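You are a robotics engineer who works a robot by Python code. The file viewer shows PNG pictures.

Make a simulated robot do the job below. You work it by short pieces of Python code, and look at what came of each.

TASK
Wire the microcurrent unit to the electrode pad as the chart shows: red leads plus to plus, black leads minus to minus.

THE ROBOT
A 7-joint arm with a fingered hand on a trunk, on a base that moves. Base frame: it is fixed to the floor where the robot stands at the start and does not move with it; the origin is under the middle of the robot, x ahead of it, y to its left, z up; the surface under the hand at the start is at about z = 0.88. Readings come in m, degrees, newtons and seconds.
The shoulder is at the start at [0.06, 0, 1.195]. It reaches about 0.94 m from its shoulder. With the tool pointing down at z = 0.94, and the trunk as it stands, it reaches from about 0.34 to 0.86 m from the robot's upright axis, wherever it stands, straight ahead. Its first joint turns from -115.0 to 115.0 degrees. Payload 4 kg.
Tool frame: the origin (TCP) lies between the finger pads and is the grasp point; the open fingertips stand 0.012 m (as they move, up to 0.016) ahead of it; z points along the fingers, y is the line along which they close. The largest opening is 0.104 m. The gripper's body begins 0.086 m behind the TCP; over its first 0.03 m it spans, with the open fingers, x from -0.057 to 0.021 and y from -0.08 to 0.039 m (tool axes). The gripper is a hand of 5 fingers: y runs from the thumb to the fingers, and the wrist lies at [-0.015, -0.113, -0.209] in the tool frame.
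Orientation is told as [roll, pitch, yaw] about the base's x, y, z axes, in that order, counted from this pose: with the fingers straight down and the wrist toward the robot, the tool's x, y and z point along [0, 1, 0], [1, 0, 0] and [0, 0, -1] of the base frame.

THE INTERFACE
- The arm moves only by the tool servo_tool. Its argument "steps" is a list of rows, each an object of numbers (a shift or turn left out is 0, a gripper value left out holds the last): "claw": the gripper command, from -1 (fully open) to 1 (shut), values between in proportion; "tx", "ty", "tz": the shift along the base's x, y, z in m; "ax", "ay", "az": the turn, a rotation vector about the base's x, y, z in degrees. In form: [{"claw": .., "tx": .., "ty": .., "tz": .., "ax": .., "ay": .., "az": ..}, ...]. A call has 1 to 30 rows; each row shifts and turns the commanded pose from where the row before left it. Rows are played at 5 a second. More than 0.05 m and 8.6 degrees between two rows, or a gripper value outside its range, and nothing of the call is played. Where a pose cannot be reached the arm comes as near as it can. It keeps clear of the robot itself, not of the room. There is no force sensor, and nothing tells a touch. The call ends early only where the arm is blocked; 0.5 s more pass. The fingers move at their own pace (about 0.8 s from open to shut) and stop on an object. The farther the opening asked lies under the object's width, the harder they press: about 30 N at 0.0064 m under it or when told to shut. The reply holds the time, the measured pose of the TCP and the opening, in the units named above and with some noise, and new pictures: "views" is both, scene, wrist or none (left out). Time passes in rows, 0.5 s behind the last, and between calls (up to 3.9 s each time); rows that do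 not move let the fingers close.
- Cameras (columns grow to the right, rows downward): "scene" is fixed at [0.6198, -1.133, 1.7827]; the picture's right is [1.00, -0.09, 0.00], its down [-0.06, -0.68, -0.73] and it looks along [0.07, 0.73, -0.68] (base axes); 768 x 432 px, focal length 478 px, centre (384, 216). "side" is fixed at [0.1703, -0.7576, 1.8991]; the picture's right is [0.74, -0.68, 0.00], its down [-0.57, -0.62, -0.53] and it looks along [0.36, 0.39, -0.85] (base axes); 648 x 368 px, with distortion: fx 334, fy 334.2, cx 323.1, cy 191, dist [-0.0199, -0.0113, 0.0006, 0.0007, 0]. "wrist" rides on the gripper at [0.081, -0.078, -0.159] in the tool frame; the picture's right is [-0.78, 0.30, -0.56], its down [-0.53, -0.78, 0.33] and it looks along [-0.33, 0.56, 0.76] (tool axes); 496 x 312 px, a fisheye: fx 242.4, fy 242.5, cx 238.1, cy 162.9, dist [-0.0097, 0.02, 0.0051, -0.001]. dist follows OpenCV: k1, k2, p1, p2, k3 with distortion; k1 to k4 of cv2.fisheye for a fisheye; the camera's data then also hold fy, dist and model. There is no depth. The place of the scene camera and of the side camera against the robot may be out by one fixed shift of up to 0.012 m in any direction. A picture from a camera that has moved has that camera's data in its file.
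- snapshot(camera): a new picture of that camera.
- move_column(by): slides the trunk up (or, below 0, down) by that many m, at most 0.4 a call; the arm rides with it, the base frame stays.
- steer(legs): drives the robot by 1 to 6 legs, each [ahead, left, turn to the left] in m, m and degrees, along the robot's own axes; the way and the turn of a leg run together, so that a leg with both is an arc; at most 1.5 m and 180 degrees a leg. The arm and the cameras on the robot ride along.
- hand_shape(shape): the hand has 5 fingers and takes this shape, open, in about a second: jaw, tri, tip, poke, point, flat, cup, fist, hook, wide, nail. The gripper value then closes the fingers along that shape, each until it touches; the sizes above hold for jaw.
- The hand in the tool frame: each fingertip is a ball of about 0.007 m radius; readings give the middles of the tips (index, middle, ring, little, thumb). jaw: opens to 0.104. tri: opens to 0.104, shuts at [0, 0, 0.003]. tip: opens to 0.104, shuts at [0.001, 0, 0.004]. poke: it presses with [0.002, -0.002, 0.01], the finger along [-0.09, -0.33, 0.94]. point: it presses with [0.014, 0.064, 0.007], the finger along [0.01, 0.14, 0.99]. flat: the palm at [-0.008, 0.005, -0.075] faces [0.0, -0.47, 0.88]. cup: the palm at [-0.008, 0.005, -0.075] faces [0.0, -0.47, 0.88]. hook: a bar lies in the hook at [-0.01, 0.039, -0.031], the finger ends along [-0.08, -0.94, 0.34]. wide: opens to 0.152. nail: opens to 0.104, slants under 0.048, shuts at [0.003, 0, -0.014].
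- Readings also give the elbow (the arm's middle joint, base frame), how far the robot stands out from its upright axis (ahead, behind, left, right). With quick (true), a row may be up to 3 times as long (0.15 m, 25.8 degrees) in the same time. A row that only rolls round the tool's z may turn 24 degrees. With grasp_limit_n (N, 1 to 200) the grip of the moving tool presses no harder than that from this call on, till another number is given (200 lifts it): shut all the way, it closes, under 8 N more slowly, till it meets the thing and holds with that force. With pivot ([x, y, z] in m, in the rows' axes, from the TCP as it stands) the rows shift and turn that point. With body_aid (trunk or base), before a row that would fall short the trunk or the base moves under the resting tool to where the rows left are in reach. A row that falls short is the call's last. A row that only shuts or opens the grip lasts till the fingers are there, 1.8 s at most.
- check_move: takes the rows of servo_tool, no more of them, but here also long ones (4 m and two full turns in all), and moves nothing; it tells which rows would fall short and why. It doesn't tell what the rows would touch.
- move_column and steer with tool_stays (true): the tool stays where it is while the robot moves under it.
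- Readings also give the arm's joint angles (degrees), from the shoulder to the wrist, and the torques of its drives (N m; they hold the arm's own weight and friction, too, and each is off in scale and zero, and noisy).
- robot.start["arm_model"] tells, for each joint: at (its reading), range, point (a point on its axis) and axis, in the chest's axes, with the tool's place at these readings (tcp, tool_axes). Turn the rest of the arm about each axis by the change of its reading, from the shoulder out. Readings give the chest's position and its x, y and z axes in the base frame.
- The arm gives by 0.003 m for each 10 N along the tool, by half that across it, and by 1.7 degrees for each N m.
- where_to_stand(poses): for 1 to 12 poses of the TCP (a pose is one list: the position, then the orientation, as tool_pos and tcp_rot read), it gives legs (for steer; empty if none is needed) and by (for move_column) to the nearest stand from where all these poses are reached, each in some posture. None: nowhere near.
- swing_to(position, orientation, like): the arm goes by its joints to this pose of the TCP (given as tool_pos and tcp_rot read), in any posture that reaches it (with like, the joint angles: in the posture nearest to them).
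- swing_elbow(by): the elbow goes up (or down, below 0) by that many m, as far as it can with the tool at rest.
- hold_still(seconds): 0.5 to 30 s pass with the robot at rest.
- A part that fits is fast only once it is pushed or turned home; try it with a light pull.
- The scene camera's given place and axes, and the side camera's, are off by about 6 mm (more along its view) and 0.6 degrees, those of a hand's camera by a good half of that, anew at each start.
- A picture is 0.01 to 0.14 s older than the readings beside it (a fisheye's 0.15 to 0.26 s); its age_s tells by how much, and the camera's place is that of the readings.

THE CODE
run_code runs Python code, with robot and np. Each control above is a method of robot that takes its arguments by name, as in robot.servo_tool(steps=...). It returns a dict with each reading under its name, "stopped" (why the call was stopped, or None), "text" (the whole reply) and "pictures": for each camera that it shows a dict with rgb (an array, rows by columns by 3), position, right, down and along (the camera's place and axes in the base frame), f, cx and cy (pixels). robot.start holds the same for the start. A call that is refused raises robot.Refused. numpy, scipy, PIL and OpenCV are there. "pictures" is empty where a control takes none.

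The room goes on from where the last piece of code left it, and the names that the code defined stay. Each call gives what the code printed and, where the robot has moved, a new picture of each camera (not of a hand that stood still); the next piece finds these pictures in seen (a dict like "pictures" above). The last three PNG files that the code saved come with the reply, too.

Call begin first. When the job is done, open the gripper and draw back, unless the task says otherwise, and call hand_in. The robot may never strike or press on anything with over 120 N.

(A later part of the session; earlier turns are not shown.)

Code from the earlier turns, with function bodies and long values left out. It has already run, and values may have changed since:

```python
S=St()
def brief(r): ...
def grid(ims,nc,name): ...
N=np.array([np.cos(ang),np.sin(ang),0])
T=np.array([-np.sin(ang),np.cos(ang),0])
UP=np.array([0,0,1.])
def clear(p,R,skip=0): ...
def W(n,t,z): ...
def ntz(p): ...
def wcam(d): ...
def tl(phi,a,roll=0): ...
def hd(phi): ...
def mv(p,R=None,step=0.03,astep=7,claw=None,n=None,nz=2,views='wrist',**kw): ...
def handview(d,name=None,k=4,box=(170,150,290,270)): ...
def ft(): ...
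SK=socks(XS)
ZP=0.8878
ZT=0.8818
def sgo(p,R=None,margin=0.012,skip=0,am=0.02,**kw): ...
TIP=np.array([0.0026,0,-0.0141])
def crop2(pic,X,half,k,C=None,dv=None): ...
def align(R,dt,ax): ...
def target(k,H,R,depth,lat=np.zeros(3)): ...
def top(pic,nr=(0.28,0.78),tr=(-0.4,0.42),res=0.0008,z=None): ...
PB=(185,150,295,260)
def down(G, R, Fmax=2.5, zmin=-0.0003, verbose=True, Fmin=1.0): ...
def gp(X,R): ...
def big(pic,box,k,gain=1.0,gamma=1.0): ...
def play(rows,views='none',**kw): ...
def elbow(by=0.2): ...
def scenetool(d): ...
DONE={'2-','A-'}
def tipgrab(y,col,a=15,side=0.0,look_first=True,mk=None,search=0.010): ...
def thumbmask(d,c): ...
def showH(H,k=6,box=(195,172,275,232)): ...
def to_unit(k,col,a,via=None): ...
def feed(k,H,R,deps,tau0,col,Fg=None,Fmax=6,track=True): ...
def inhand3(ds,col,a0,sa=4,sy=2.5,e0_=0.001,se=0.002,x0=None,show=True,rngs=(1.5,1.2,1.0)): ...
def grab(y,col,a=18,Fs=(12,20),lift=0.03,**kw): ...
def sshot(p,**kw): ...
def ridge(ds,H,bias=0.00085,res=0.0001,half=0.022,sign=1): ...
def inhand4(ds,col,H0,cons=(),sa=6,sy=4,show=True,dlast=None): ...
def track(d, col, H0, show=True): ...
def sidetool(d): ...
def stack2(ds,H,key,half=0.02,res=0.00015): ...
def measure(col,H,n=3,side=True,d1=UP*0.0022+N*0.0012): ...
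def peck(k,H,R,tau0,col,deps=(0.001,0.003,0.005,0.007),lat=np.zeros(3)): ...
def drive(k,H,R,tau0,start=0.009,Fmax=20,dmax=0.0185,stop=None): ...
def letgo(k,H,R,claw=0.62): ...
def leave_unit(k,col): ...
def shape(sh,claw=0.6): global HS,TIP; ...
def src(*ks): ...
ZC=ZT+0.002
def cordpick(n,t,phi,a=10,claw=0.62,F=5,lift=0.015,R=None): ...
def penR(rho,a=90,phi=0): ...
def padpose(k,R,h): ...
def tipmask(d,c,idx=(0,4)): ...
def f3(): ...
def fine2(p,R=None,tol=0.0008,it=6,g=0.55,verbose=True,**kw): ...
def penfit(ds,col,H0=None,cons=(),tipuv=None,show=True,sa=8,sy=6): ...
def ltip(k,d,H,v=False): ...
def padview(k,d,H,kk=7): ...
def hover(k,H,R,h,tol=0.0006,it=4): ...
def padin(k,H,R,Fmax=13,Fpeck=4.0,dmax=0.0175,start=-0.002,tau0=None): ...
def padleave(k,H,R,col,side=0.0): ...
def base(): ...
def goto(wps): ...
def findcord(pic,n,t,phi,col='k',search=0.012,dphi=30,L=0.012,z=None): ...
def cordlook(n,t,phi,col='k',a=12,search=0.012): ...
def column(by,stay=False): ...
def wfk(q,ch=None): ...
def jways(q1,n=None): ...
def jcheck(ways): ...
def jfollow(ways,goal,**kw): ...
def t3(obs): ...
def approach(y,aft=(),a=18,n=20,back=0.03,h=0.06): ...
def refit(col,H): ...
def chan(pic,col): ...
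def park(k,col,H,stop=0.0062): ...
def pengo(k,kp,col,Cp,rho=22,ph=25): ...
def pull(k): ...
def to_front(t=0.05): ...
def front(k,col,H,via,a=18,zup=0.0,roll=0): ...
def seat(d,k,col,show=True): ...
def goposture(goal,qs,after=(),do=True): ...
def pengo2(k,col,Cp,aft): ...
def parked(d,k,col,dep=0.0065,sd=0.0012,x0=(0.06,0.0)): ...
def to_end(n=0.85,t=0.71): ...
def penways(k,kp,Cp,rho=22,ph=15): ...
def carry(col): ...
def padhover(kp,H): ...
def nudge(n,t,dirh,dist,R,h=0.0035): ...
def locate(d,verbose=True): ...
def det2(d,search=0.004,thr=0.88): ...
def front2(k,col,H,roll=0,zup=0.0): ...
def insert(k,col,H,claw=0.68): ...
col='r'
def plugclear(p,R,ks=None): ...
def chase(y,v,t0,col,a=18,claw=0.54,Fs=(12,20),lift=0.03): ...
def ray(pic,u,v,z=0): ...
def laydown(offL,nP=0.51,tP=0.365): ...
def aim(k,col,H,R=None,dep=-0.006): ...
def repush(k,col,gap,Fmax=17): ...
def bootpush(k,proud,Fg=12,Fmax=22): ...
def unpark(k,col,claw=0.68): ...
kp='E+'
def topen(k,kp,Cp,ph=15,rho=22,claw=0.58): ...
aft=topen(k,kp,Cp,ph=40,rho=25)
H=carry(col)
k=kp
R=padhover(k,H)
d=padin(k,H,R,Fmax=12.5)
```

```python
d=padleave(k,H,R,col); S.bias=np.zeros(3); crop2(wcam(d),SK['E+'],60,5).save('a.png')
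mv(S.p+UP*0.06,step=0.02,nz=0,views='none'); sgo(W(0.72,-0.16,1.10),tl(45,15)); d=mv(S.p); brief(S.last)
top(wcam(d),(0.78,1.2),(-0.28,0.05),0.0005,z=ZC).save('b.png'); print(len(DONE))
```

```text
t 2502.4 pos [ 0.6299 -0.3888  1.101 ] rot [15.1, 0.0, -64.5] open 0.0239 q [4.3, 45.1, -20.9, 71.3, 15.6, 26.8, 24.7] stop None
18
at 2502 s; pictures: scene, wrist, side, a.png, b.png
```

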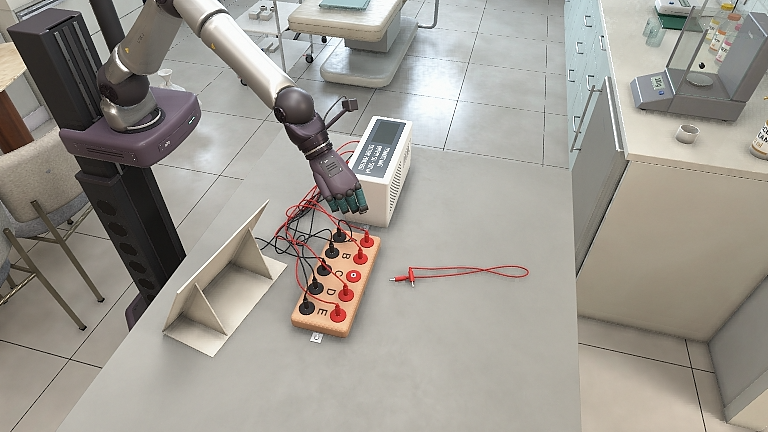

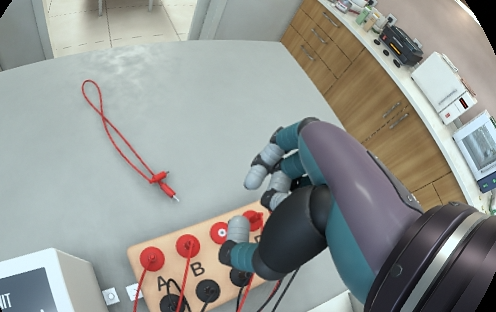

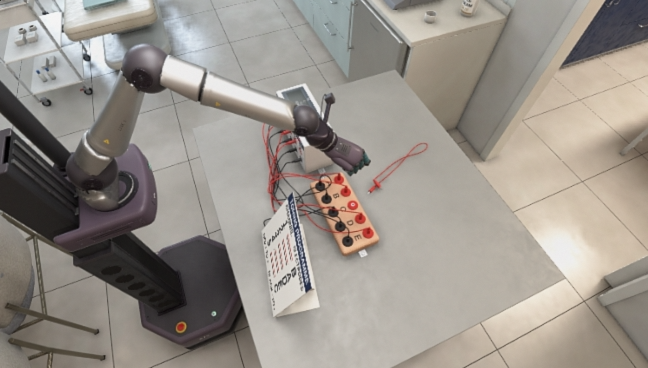

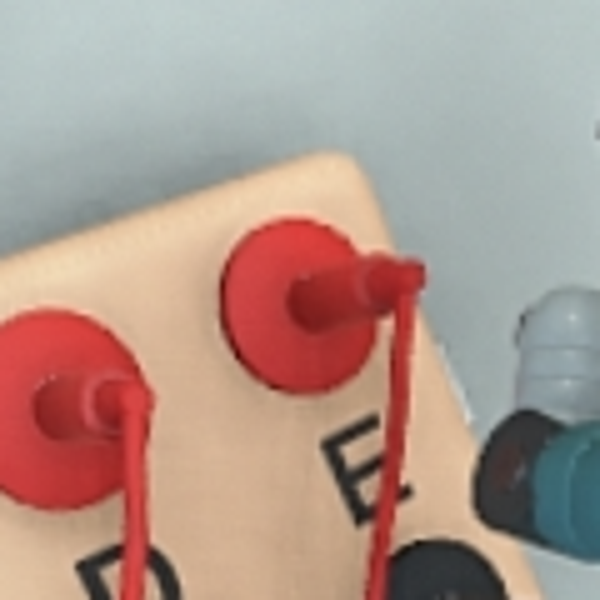

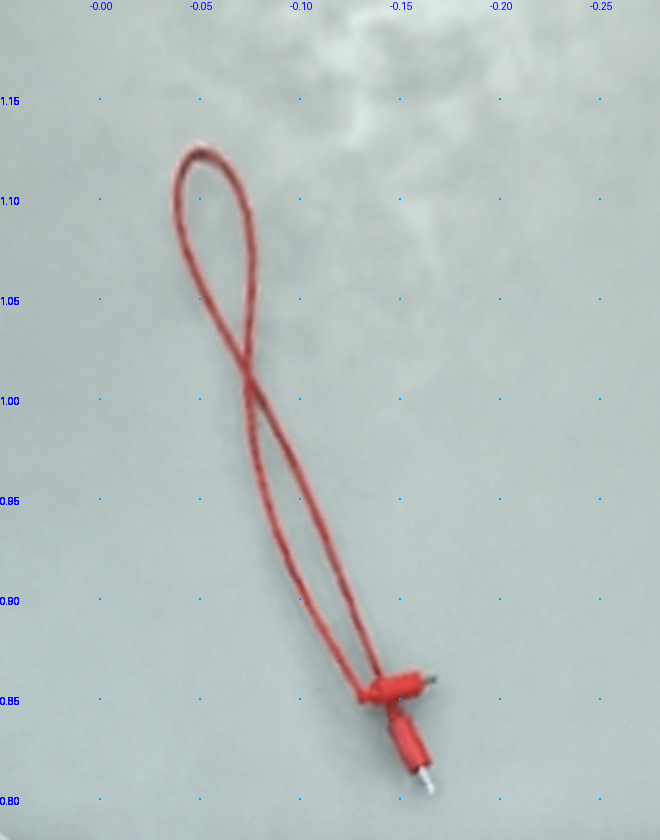

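```python
sgo(W(0.58,-0.03,1.15),tl(52,15)); sgo(W(0.40,0.07,1.19),tl(55,15)); brief(S.last); elbow(0.1)
to_end(0.92); d=mv(S.p); brief(S.last); print(ntz(S.p), base())
```

```text
t 2506.9 pos [ 0.4027 -0.0661  1.1901] rot [15.1, 0.0, -54.7] open 0.0239 q [-32.4, -17.8, -16.1, 130.5, -41.6, 38.8, 83.0] stop None
elbow [-0.0408, -0.0163, 1.5243] [-32.4, -17.8, -16.1, 130.5, -41.5, 38.8, 82.8] None
steer None [ -0.076   0.808 -85.4  ]
steer None [  0.92    0.825 -91.   ]
steer None [  0.92    0.708 -89.8  ]
t 2525.6 pos [ 1.0072 -0.0323  1.1911] rot [15.1, 0.1, -144.6] open 0.0239 q [-32.4, -17.9, -16.1, 130.5, -41.4, 38.9, 82.8] stop None
[0.9613 0.3024 1.1911] (np.float64(0.9202050329562815), np.float64(0.707713852713036), -89.8)
at 2526 s; pictures: scene, wrist, side
```

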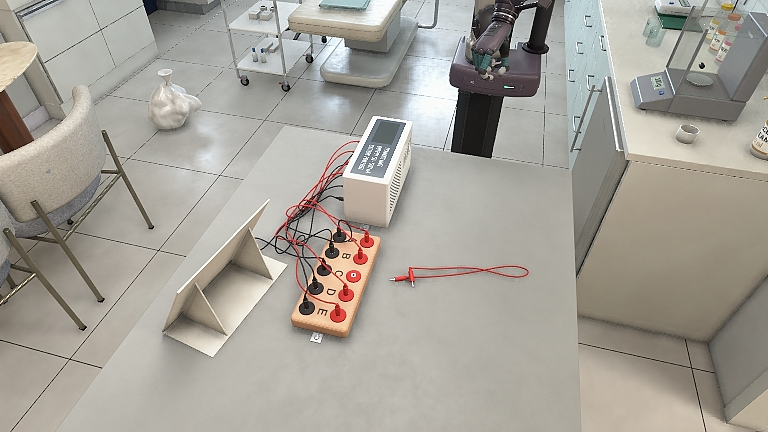

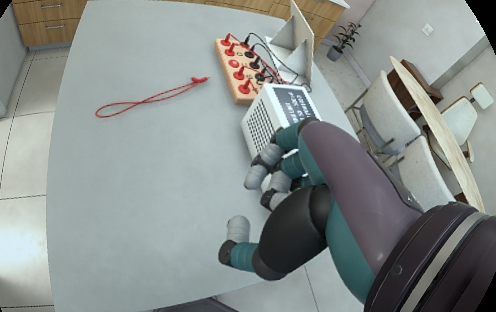

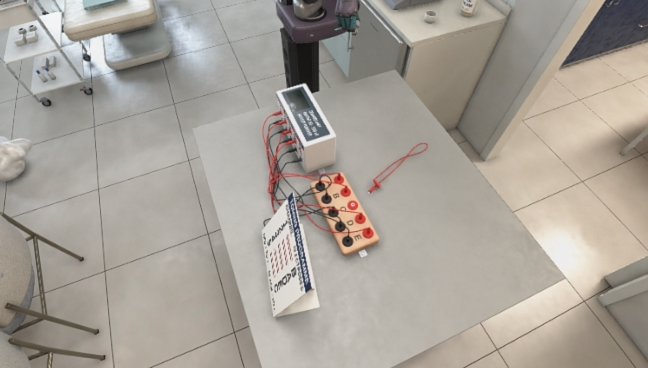

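```python
sgo(W(1.0,0.10,1.08),tl(-10,16)); y,sc=cordlook(1.078,-0.043,14,'r',a=18); S.im0.save('a.png'); brief(S.last)
top(robot.snapshot(camera='scene')['pictures']['scene'],(1.0,1.16),(-0.13,0.01),0.0004,z=ZC).save('b.png')
```

```text
t 2530.0 pos [ 0.9693 -0.3923  0.9216] rot [17.9, 0.2, -95.4] open 0.0239 q [12.4, 71.3, 29.7, 58.6, -0.6, 22.0, -16.9] stop None
cord [ 1.078 -0.043 17.   ] 94
t 2531.4 pos [ 0.9696 -0.3941  0.9227] rot [18.0, 0.2, -95.4] open 0.0239 q [12.4, 71.2, 29.7, 58.6, -0.6, 21.9, -16.9] stop None
at 2531 s; pictures: scene, wrist, side, a.png, b.png
```

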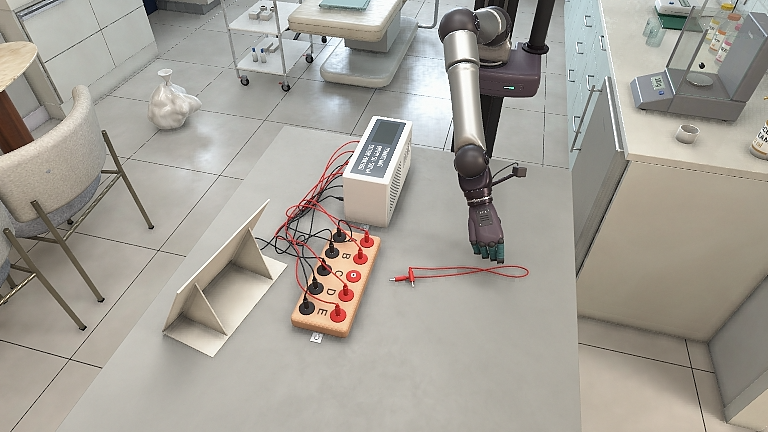

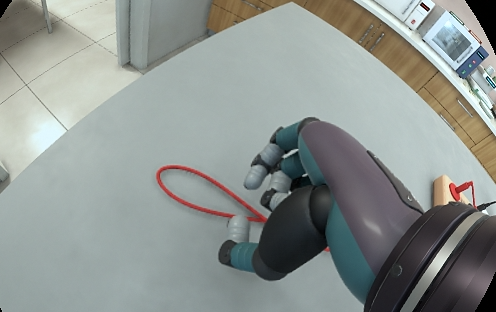

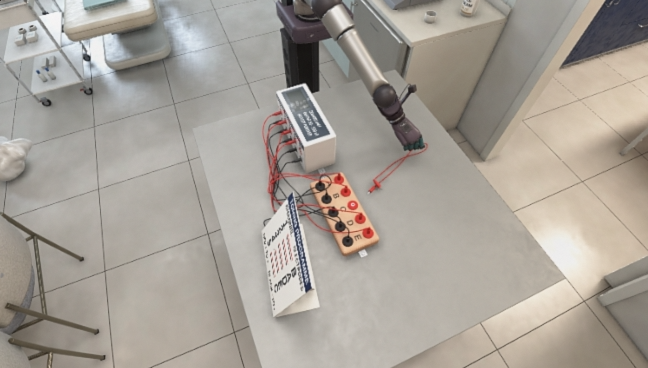

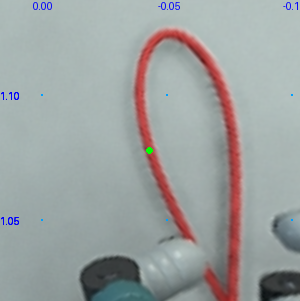

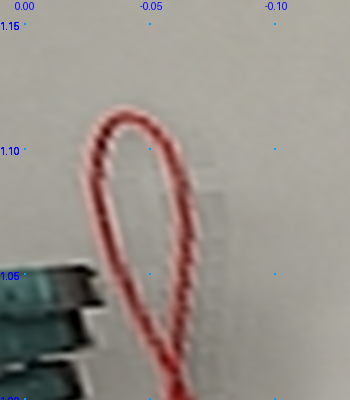

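```python
d=cordpick(y[0]+0.002,y[1]+0.0005,15,18,claw=0.66,lift=0.02)
```

```text
down z/F 2.3/-0.5 1.8/0.2 1.8/-0.0 -0.0/1.0 -0.6/0.9 err [ 0.6 -0.3 -0.6]
open 0.0002 idx [0.0052, -0.0004, -0.015] thb [0.0035, -0.0108, -0.0151]
open 0.0002 idx [0.0065, -0.0012, -0.0148] thb [0.0033, -0.0099, -0.0153]
at 2541 s; pictures: scene, wrist, side, a.png
```

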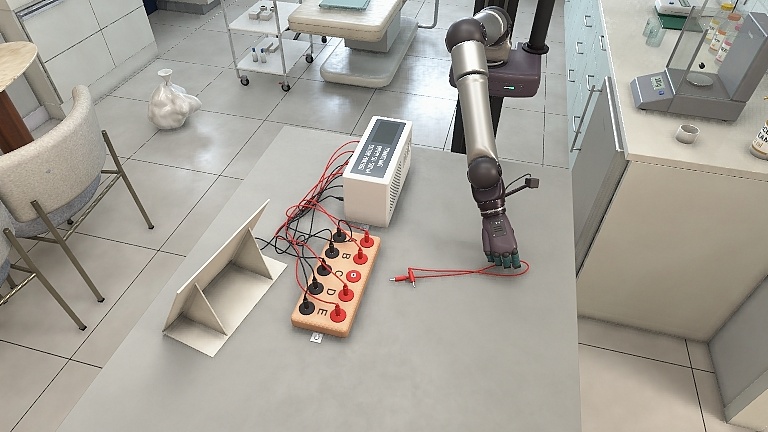

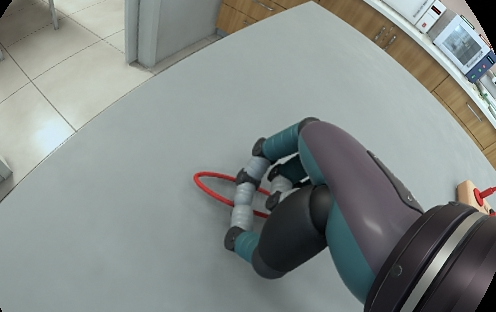

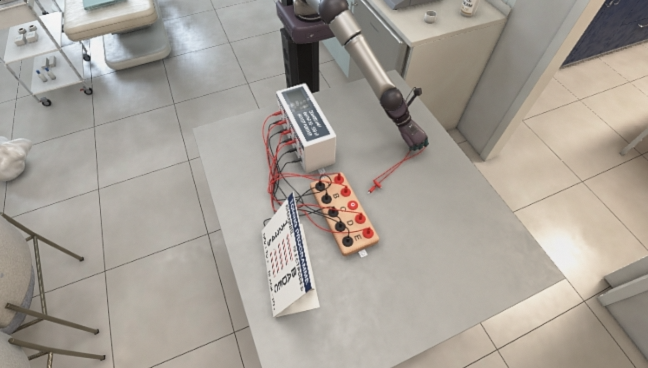

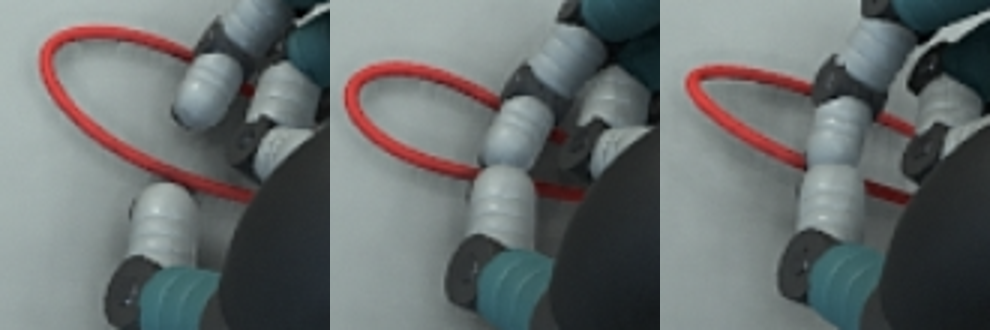

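```python
d=sgo(*gp(W(1.06,-0.04,0.97),tl(12,18)),margin=0.004,step=0.015,nz=2,views='wrist'); ims=[handview(d,box=(150,140,300,260),k=3)]; print(ft())
d=sgo(*gp(W(1.02,-0.03,1.06),tl(5,18)),margin=0.004,step=0.015,nz=2,views='wrist'); ims.append(handview(d,box=(150,140,300,260),k=3)); print(ft()); grid(ims,2,'a.png')
```

```text
open 0.0002 idx [0.0065, -0.0012, -0.0148] thb [0.0033, -0.0099, -0.0153]
open 0.0002 idx [0.0051, 0.0012, -0.0151] thb [0.0022, -0.0085, -0.015]
at 2545 s; pictures: scene, wrist, side, a.png
```

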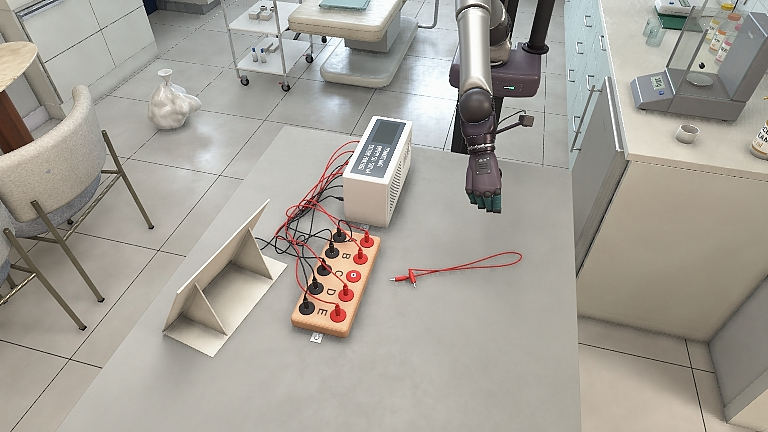

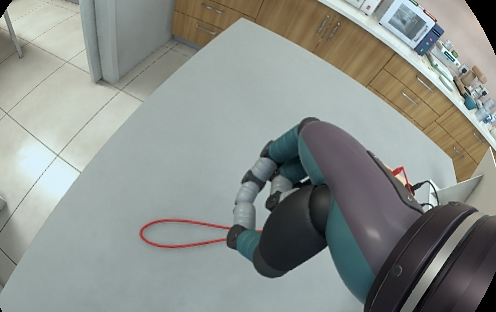

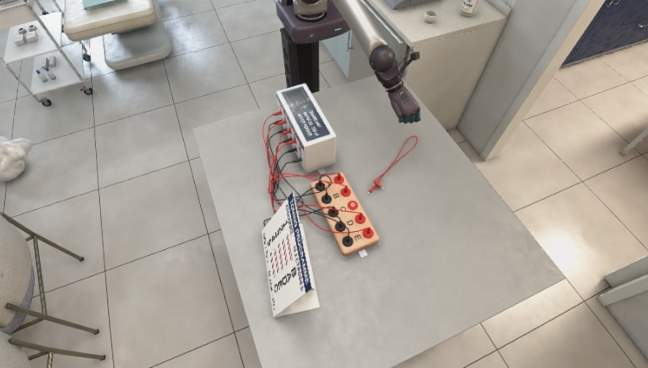

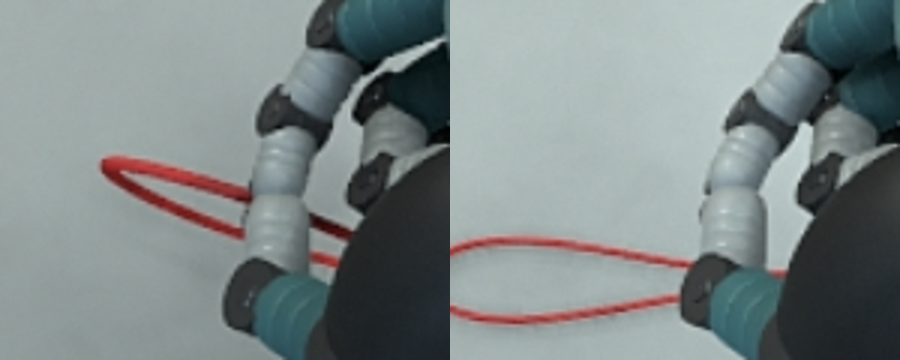

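```python
play([dict(claw=0.62)],grasp_limit_n=200); d=mv(S.p); dA=d
sgo(*gp(W(1.02,-0.06,0.96),tl(25,18)),margin=0.004); d=mv(S.p)
top(wcam(dA),(0.95,1.17),(-0.12,0.08),0.0004,z=ZC).save('a.png'); top(wcam(d),(0.95,1.17),(-0.12,0.08),0.0004,z=ZC).save('b.png'); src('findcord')
```

```text
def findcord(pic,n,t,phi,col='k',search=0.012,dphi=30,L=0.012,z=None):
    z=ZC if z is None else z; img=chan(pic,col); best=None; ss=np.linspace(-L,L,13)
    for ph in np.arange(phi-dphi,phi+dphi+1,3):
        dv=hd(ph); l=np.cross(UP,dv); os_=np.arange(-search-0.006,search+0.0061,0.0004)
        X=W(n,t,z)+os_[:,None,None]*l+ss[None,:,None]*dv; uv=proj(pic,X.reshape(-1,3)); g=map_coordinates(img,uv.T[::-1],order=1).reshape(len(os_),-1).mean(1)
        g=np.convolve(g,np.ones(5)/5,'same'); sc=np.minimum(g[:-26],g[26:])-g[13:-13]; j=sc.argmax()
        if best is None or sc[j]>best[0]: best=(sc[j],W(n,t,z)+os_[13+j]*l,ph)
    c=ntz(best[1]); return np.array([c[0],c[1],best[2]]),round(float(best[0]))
at 2549 s; pictures: scene, wrist, side, a.png, b.png
```

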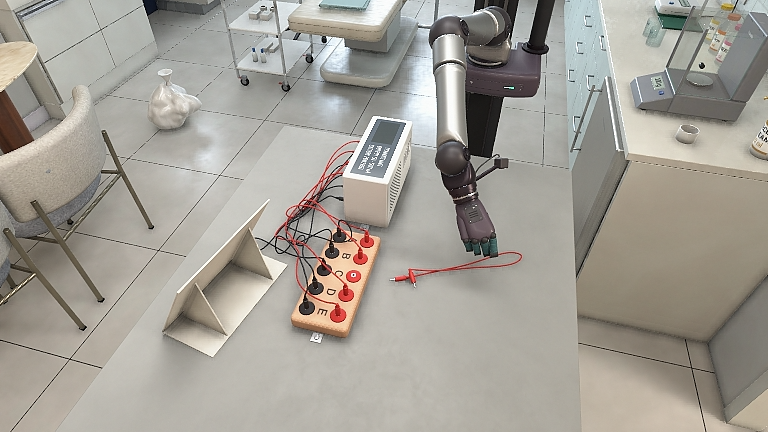

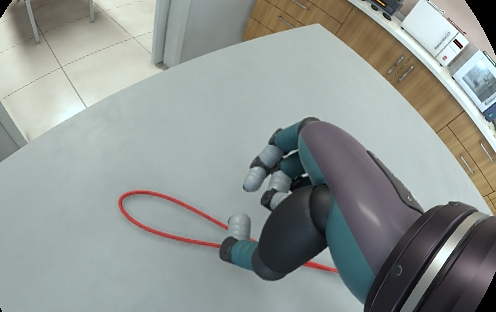

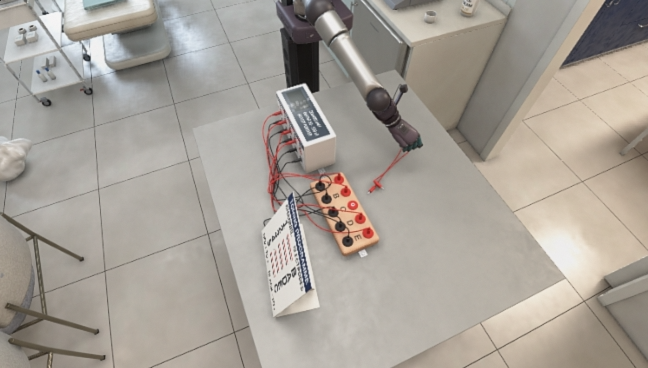

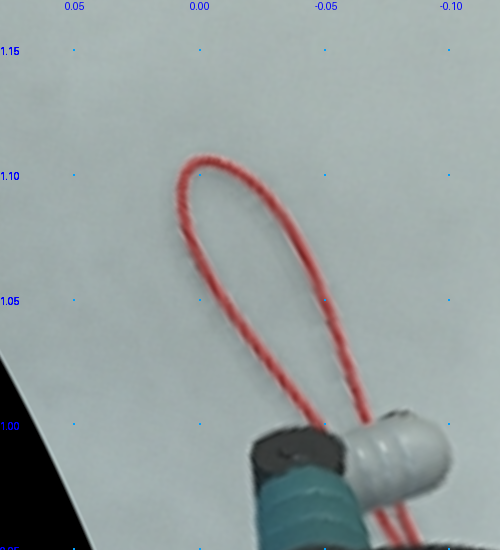

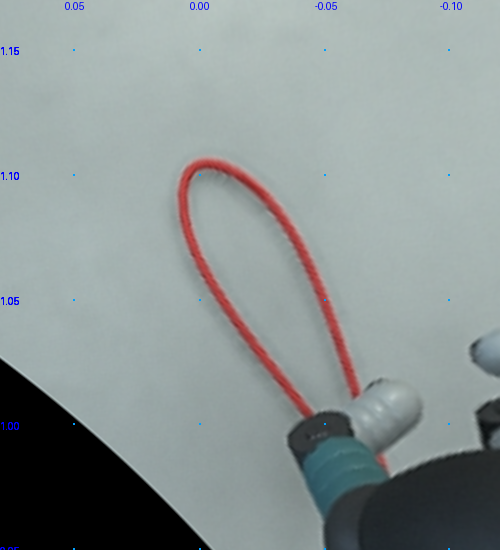

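```python
def cordpick2(n,t,phi,a=18,claw=0.62,F=5,lift=0.02):
    R=tl(phi,a); G=W(n,t,ZP)-R@(TIP+[0,-0.0012,0])
    sgo(G+UP*0.04,R,claw=claw,margin=0.003,grasp_limit_n=200); d=down(G,R,Fmax=2.5,zmin=-0.0022,Fmin=2.0); i0=handview(d,box=PB,k=3)
    play([dict(claw=1)],grasp_limit_n=F); d=mv(S.p,nz=0); print(ft()); i1=handview(d,box=PB,k=3)
    d=mv(S.p+UP*lift,step=0.008,nz=1); print(ft()); S.ims=[i0,i1,handview(d,box=PB,k=3)]; grid(S.ims,3,'a.png'); f=np.array(S.last['fingertips']); print('gap',f[0][1]-f[4][1]); return d
y,sc=cordlook(1.068,-0.043,20,'r',a=18); S.im0.save('b.png')
d=cordpick2(y[0],y[1],y[2],18)
```

```text
t 2549.8 pos [ 0.9586 -0.3916  0.9217] rot [17.9, 0.2, -89.1] open 0.0202 q [14.7, 74.1, 33.3, 54.0, -0.2, 28.3, -25.9] stop None
cord [ 1.0673 -0.0416 26.    ] 89
down z/F 2.3/-0.1 1.1/0.4 0.4/0.3 -0.0/2.9 err [-0.6  0.4 -0. ]
open 0.0001 idx [0.0049, 0.001, -0.0145] thb [0.0032, -0.012, -0.0159]
open 0.0001 idx [0.0049, 0.0017, -0.0138] thb [0.0035, -0.0119, -0.0156]
gap 0.013600000000000001
at 2561 s; pictures: scene, wrist, side, b.png, a.png
```

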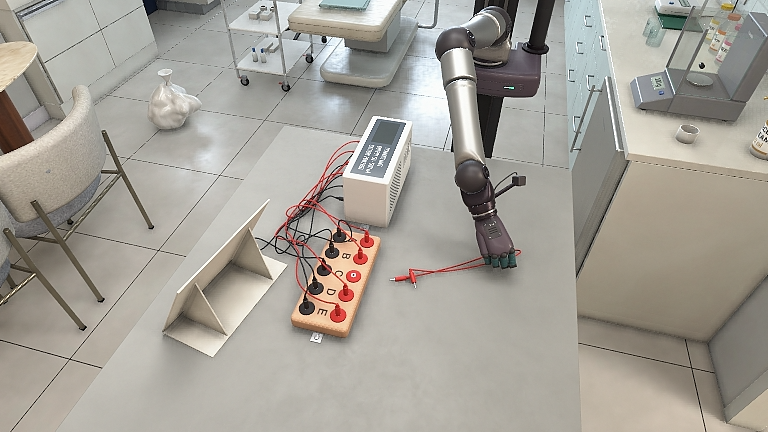

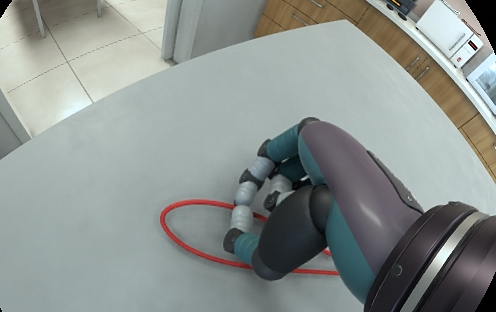

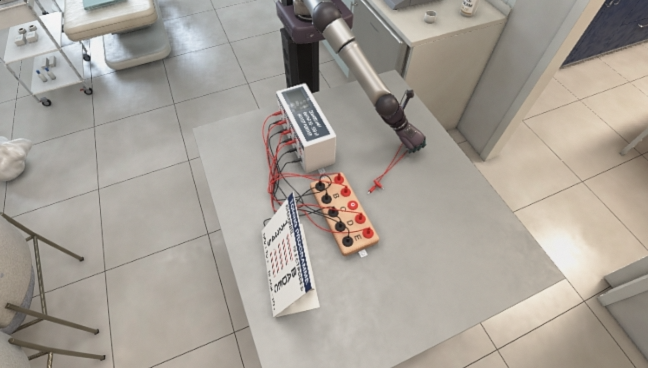

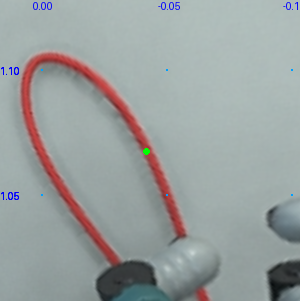

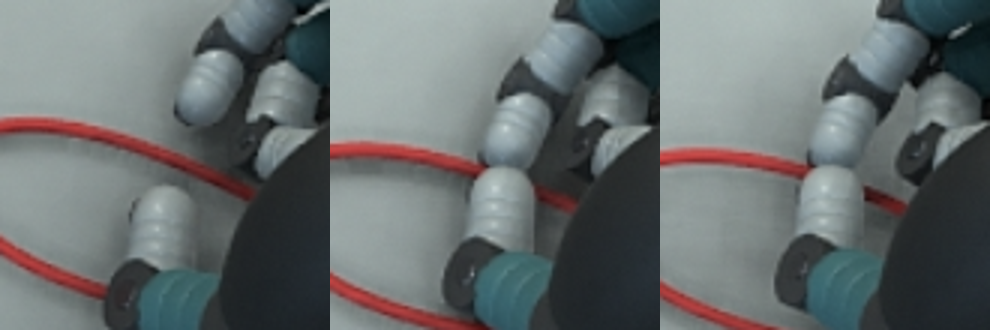

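```python
d=sgo(*gp(W(1.05,-0.04,0.97),tl(20,18)),margin=0.004,step=0.015,nz=1,views='wrist'); print(ft())
d=sgo(*gp(W(1.0,-0.02,1.09),tl(5,18)),margin=0.004,step=0.015,nz=1,views='wrist'); print(ft())
f=np.array(S.last['fingertips'])
if f[0][1]-f[4][1]>0.0115: column(0.2); d=mv(S.p,nz=3); print(ft()); brief(S.last)
```

```text
open 0.0001 idx [0.0049, 0.0017, -0.0138] thb [0.0035, -0.0119, -0.0156]
open 0.0001 idx [0.0049, 0.0017, -0.0138] thb [0.0035, -0.0119, -0.0156]
column [1.1015, 0.3613, 1.3934] [-0.7  1.1 -4. ]
open 0.0001 idx [0.0049, 0.0017, -0.0138] thb [0.0035, -0.0119, -0.0156]
t 2568.4 pos [ 0.939  -0.3487  1.2741] rot [17.8, 0.0, -104.1] open 0.0001 q [16.2, 48.5, 25.8, 72.8, 1.8, 25.9, -4.8] stop None
at 2568 s; pictures: scene, wrist, side
```

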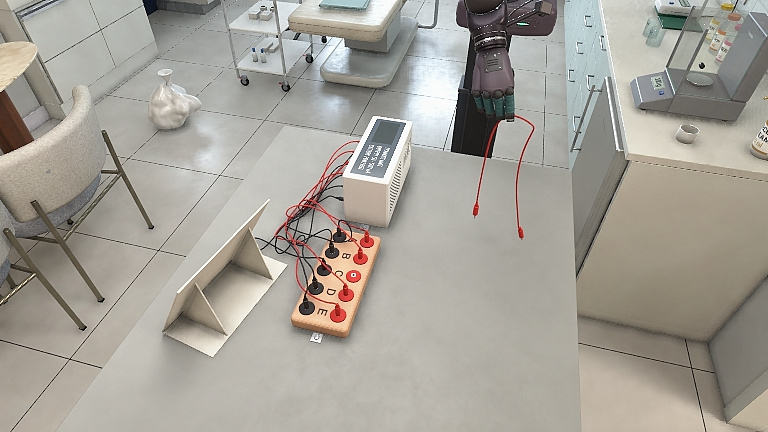

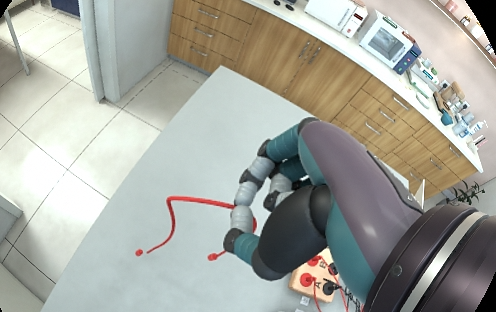

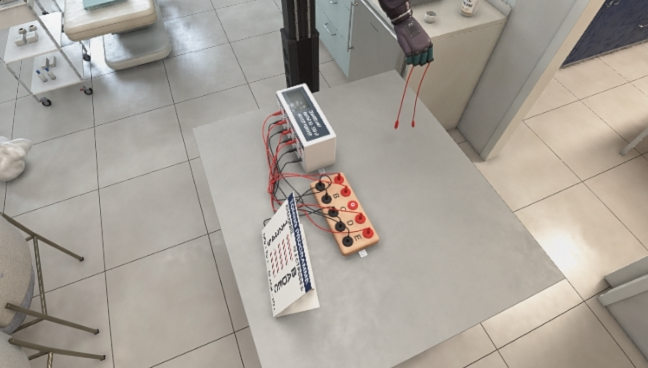

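```python
sgo(W(0.93,0.18,1.36),tl(-35,22),step=0.02); mv(S.p,nz=5,views='none')
n0=base()[0]; goto([(n0,0.96,-90),(-0.09,0.96,0)]); goto([(-0.08,0.12,0)]); goto([(-0.06,0.097,0)]); d=mv(S.p); print(ntz(S.p),ft()); brief(S.last)
```

```text
steer None [-0.106  0.979 -1.1  ]
steer None [-0.067  0.119  1.7  ]
steer None [-0.061  0.098 -0.4  ]
[0.4693 0.107  1.3581] open 0.0001 idx [0.0049, 0.0017, -0.0138] thb [0.0035, -0.0119, -0.0156]
t 2595.8 pos [ 0.4782 -0.054   1.3581] rot [21.9, 0.1, -54.6] open 0.0001 q [-17.3, 5.2, -18.3, 118.8, -15.4, 15.1, 55.7] stop None
at 2596 s; pictures: scene, wrist, side
```

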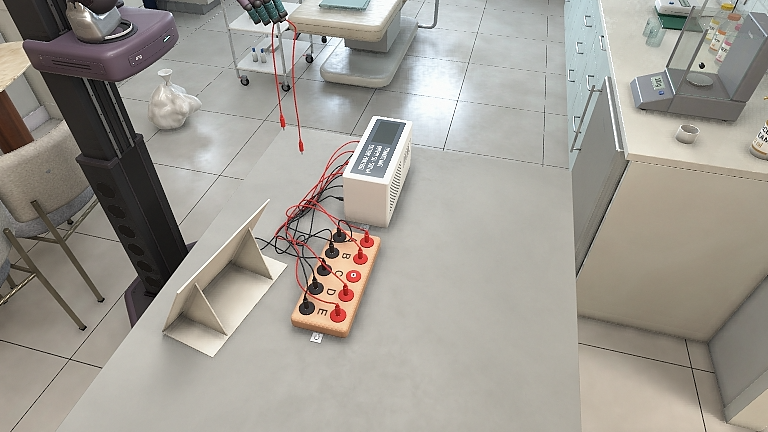

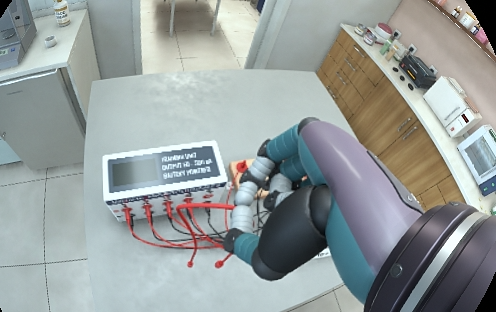

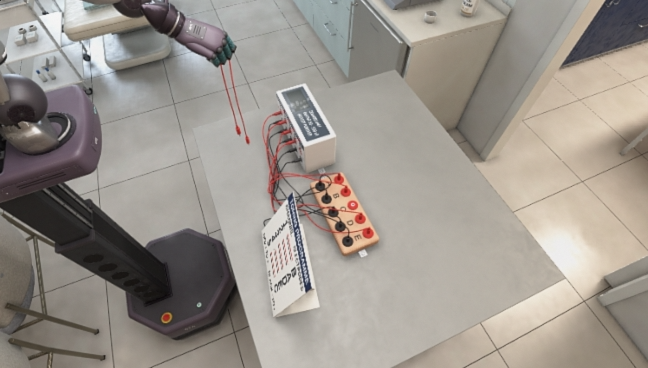

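```python
sgo(W(0.475,0.32,1.29),tl(25,22),step=0.015); robot.hold_still(seconds=3); d=mv(S.p,views='both'); brief(S.last)
sn={c:robot.snapshot(camera=c)['pictures'][c] for c in ('scene','side')}
grid([big(sn['scene'],(300,85,350,140),8,1.0,0.9),big(sn['side'],(210,85,260,125),8,1.0,0.9),big(d['wrist'],(180,235,240,280),7,1.0,0.9)],3,'a.png')
```

```text
t 2603.8 pos [0.5566 0.1458 1.2913] rot [21.9, 0.0, -84.0] open 0.0001 q [-57.3, 31.0, -22.7, 99.4, -40.9, 48.6, 137.5] stop None
at 2604 s; pictures: scene, wrist, side, a.png
```

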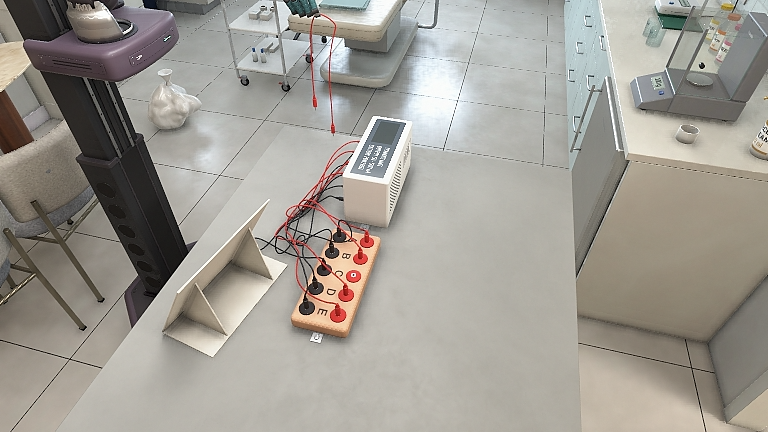

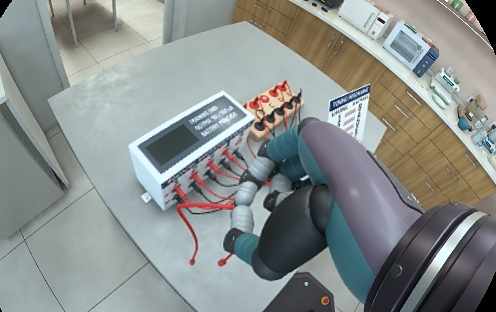

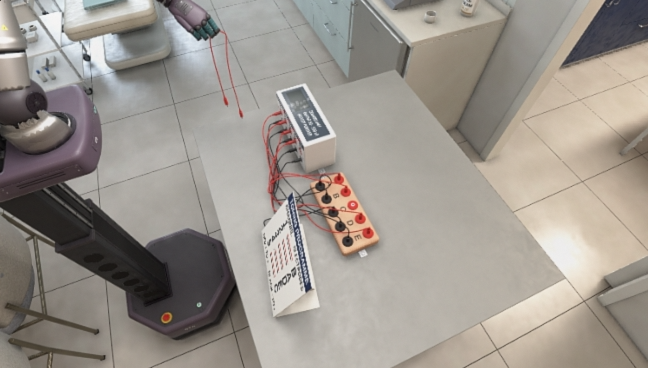

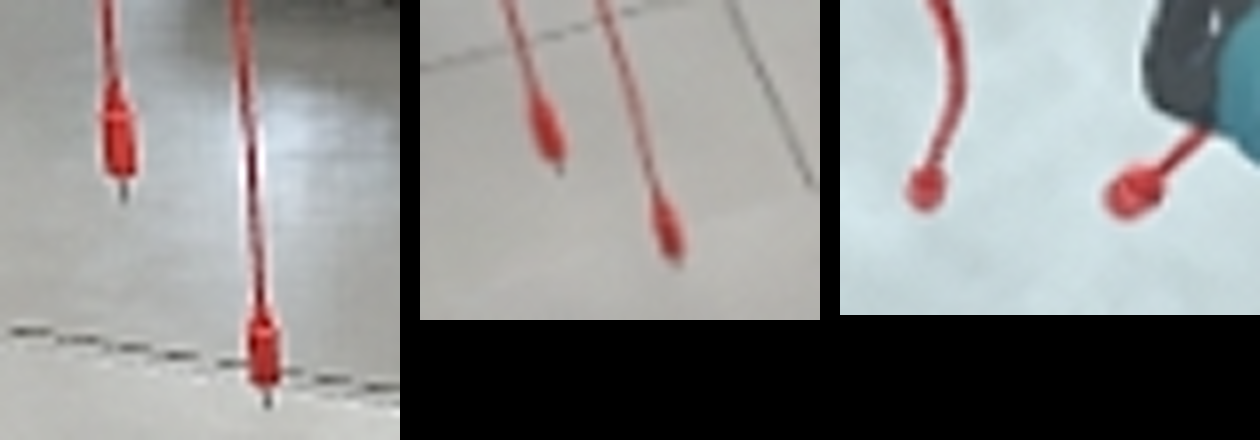

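```python
a1=t3([(sn['scene'],np.array([332.5,128.7])),(sn['side'],np.array([240.7,113.7])),(wcam(d),np.array([191.8,261.8]))]); a2=t3([(sn['scene'],np.array([314.5,102.3])),(sn['side'],np.array([225.5,101.3])),(wcam(d),np.array([221,262.3]))]); print(a1,a2)
offL=a1[0]-ntz(S.p); print(offL)
R=S.R; dv=hd(90); Pp=W(0.50,0.355,ZT+0.027)-(offL[0]*N+offL[1]*T+offL[2]*UP)
sgo(Pp+dv*0.008+UP*0.012,R,step=0.01,nz=6)
for w in (Pp-dv*0.012-UP*0.003,Pp-dv*0.05-UP*0.022,Pp-dv*0.11-UP*0.075): d=sgo(w,R,step=0.008)
d=mv(S.p,nz=1); big(robot.snapshot(camera='scene')['pictures']['scene'],(270,60,370,180),7,1.0,0.9).save('a.png')
```

```text
(array([0.49 , 0.336, 0.959]), [np.float64(0.2), np.float64(0.4), np.float64(0.6)]) (array([0.449, 0.313, 1.059]), [np.float64(0.4), np.float64(0.6), np.float64(1.2)])
[ 0.015  0.016 -0.331]
at 2613 s; pictures: scene, wrist, side, a.png
```

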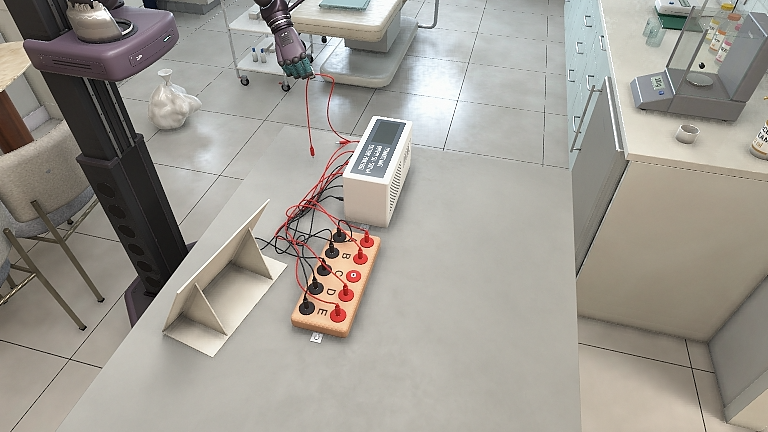

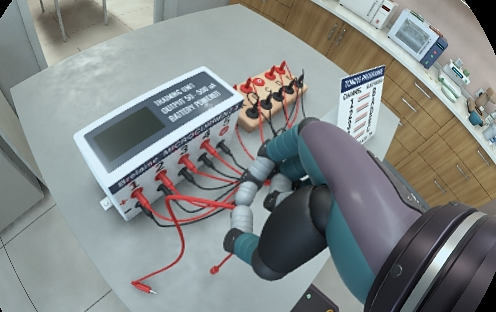

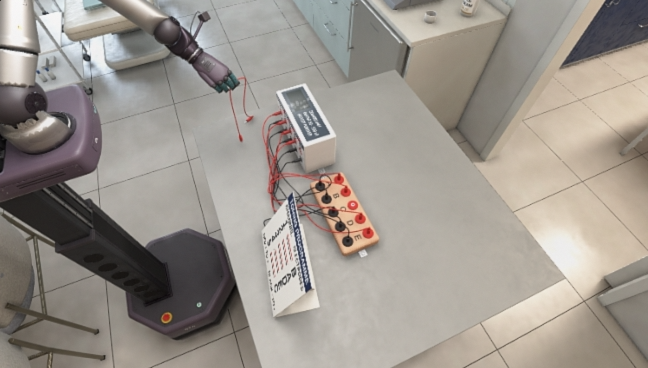

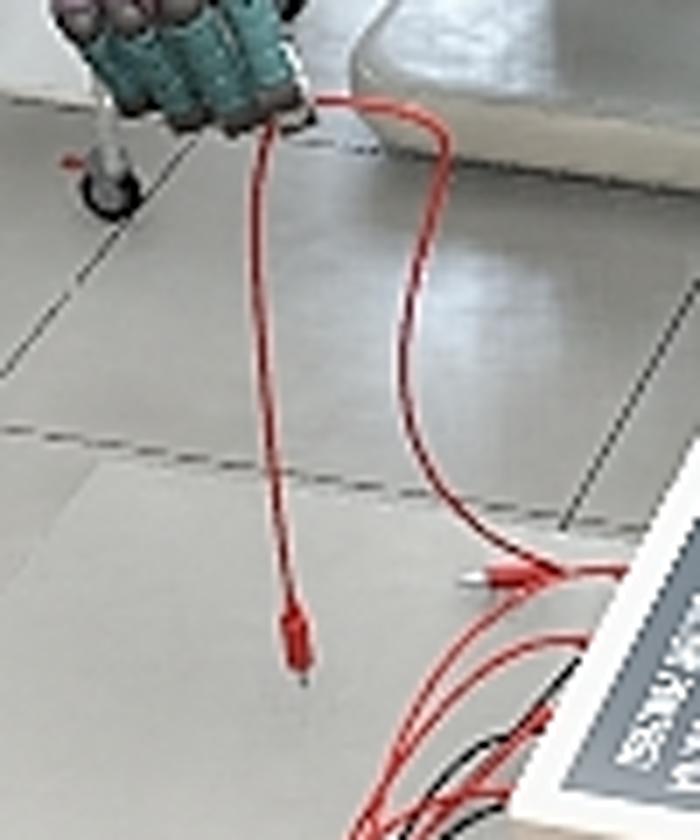

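```python
sgo(Pp-dv*0.19-UP*0.16-N*0.02,R,step=0.01); sgo(W(0.435,0.10,1.0),tl(40,18),step=0.012); sgo(W(0.425,0.04,0.99),tl(45,18),step=0.008)
column(-0.2,stay=True); elbow(0.1); sgo(W(0.405,-0.02,0.95),tl(50,18),step=0.008); d=mv(S.p); brief(S.last)
top(robot.snapshot(camera='side')['pictures']['side'],(0.28,0.6),(-0.1,0.42),0.0006).save('b.png'); top(wcam(d),(0.28,0.6),(-0.1,0.42),0.0006).save('a.png')
```

```text
column [-0.0201, 0.1128, 1.1914] [ 1.5 -0.2  1.2]
elbow [0.2772, 0.2525, 1.3858] [-52.8, 56.1, -71.0, 131.3, -55.4, -35.4, 125.7] None
t 2630.2 pos [ 0.376  -0.1514  0.9516] rot [17.9, 0.2, -59.5] open 0.0001 q [-36.7, 66.1, -67.7, 131.5, -46.0, -54.4, 109.2] stop None
at 2630 s; pictures: scene, wrist, side, b.png, a.png
```

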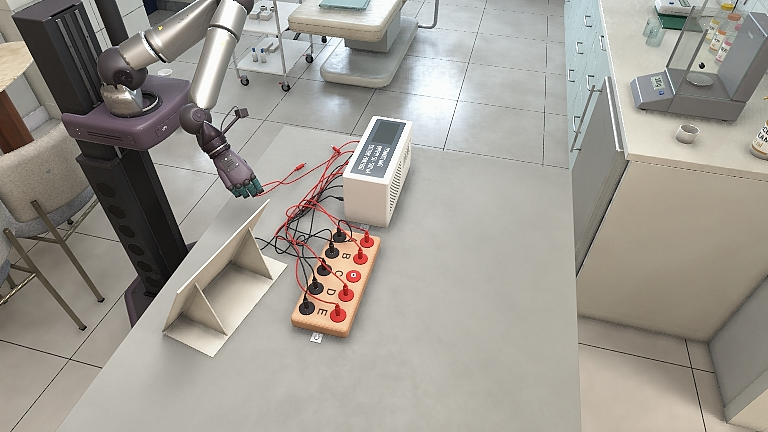

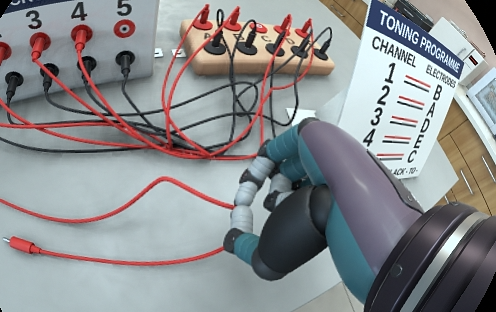

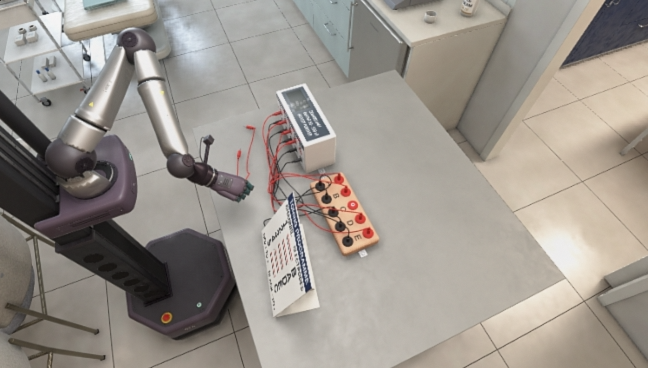

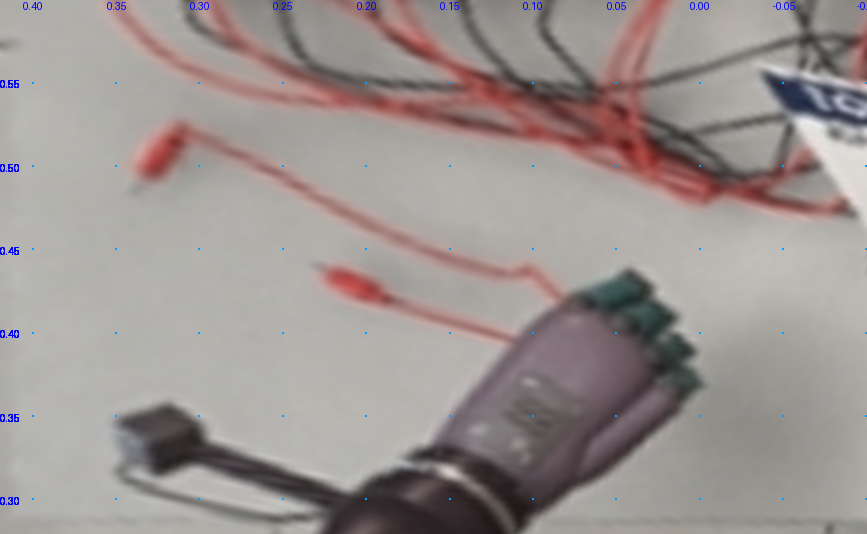

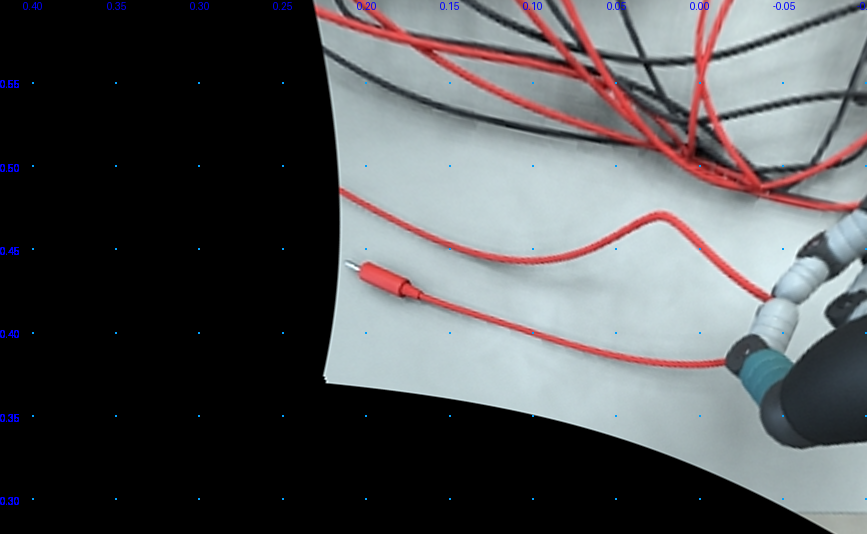

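```python
print(clear(W(0.375,-0.08,0.94),tl(50,18)),clear(W(0.385,-0.065,0.905),tl(50,18)))
sgo(W(0.375,-0.08,0.945),tl(50,18),step=0.008,margin=0.015); sgo(W(0.385,-0.065,0.905),tl(50,18),step=0.008,margin=0.004)
play([dict(claw=0.55)],grasp_limit_n=200); sgo(S.p+UP*0.05,margin=0.003,step=0.015); d=mv(S.p+UP*0.04+T*0.12); brief(S.last)
top(wcam(d),(0.28,0.6),(-0.1,0.42),0.0006).save('a.png')
top(robot.snapshot(camera='side')['pictures']['side'],(0.28,0.6),(-0.1,0.42),0.0006).save('b.png')
```

```text
{'table': 0.064, 'unit': 0.245, 'pad': 0.215, 'chart': 0.06, 'chartback': 0.088} {'table': 0.029, 'unit': 0.229, 'pad': 0.198, 'chart': 0.055, 'chartback': 0.099}
t 2639.6 pos [ 0.382  -0.0753  0.9952] rot [17.9, 0.1, -59.5] open 0.0224 q [-57.6, 55.5, -75.4, 138.6, -53.7, -42.0, 119.0] stop None
at 2640 s; pictures: scene, wrist, side, a.png, b.png
```

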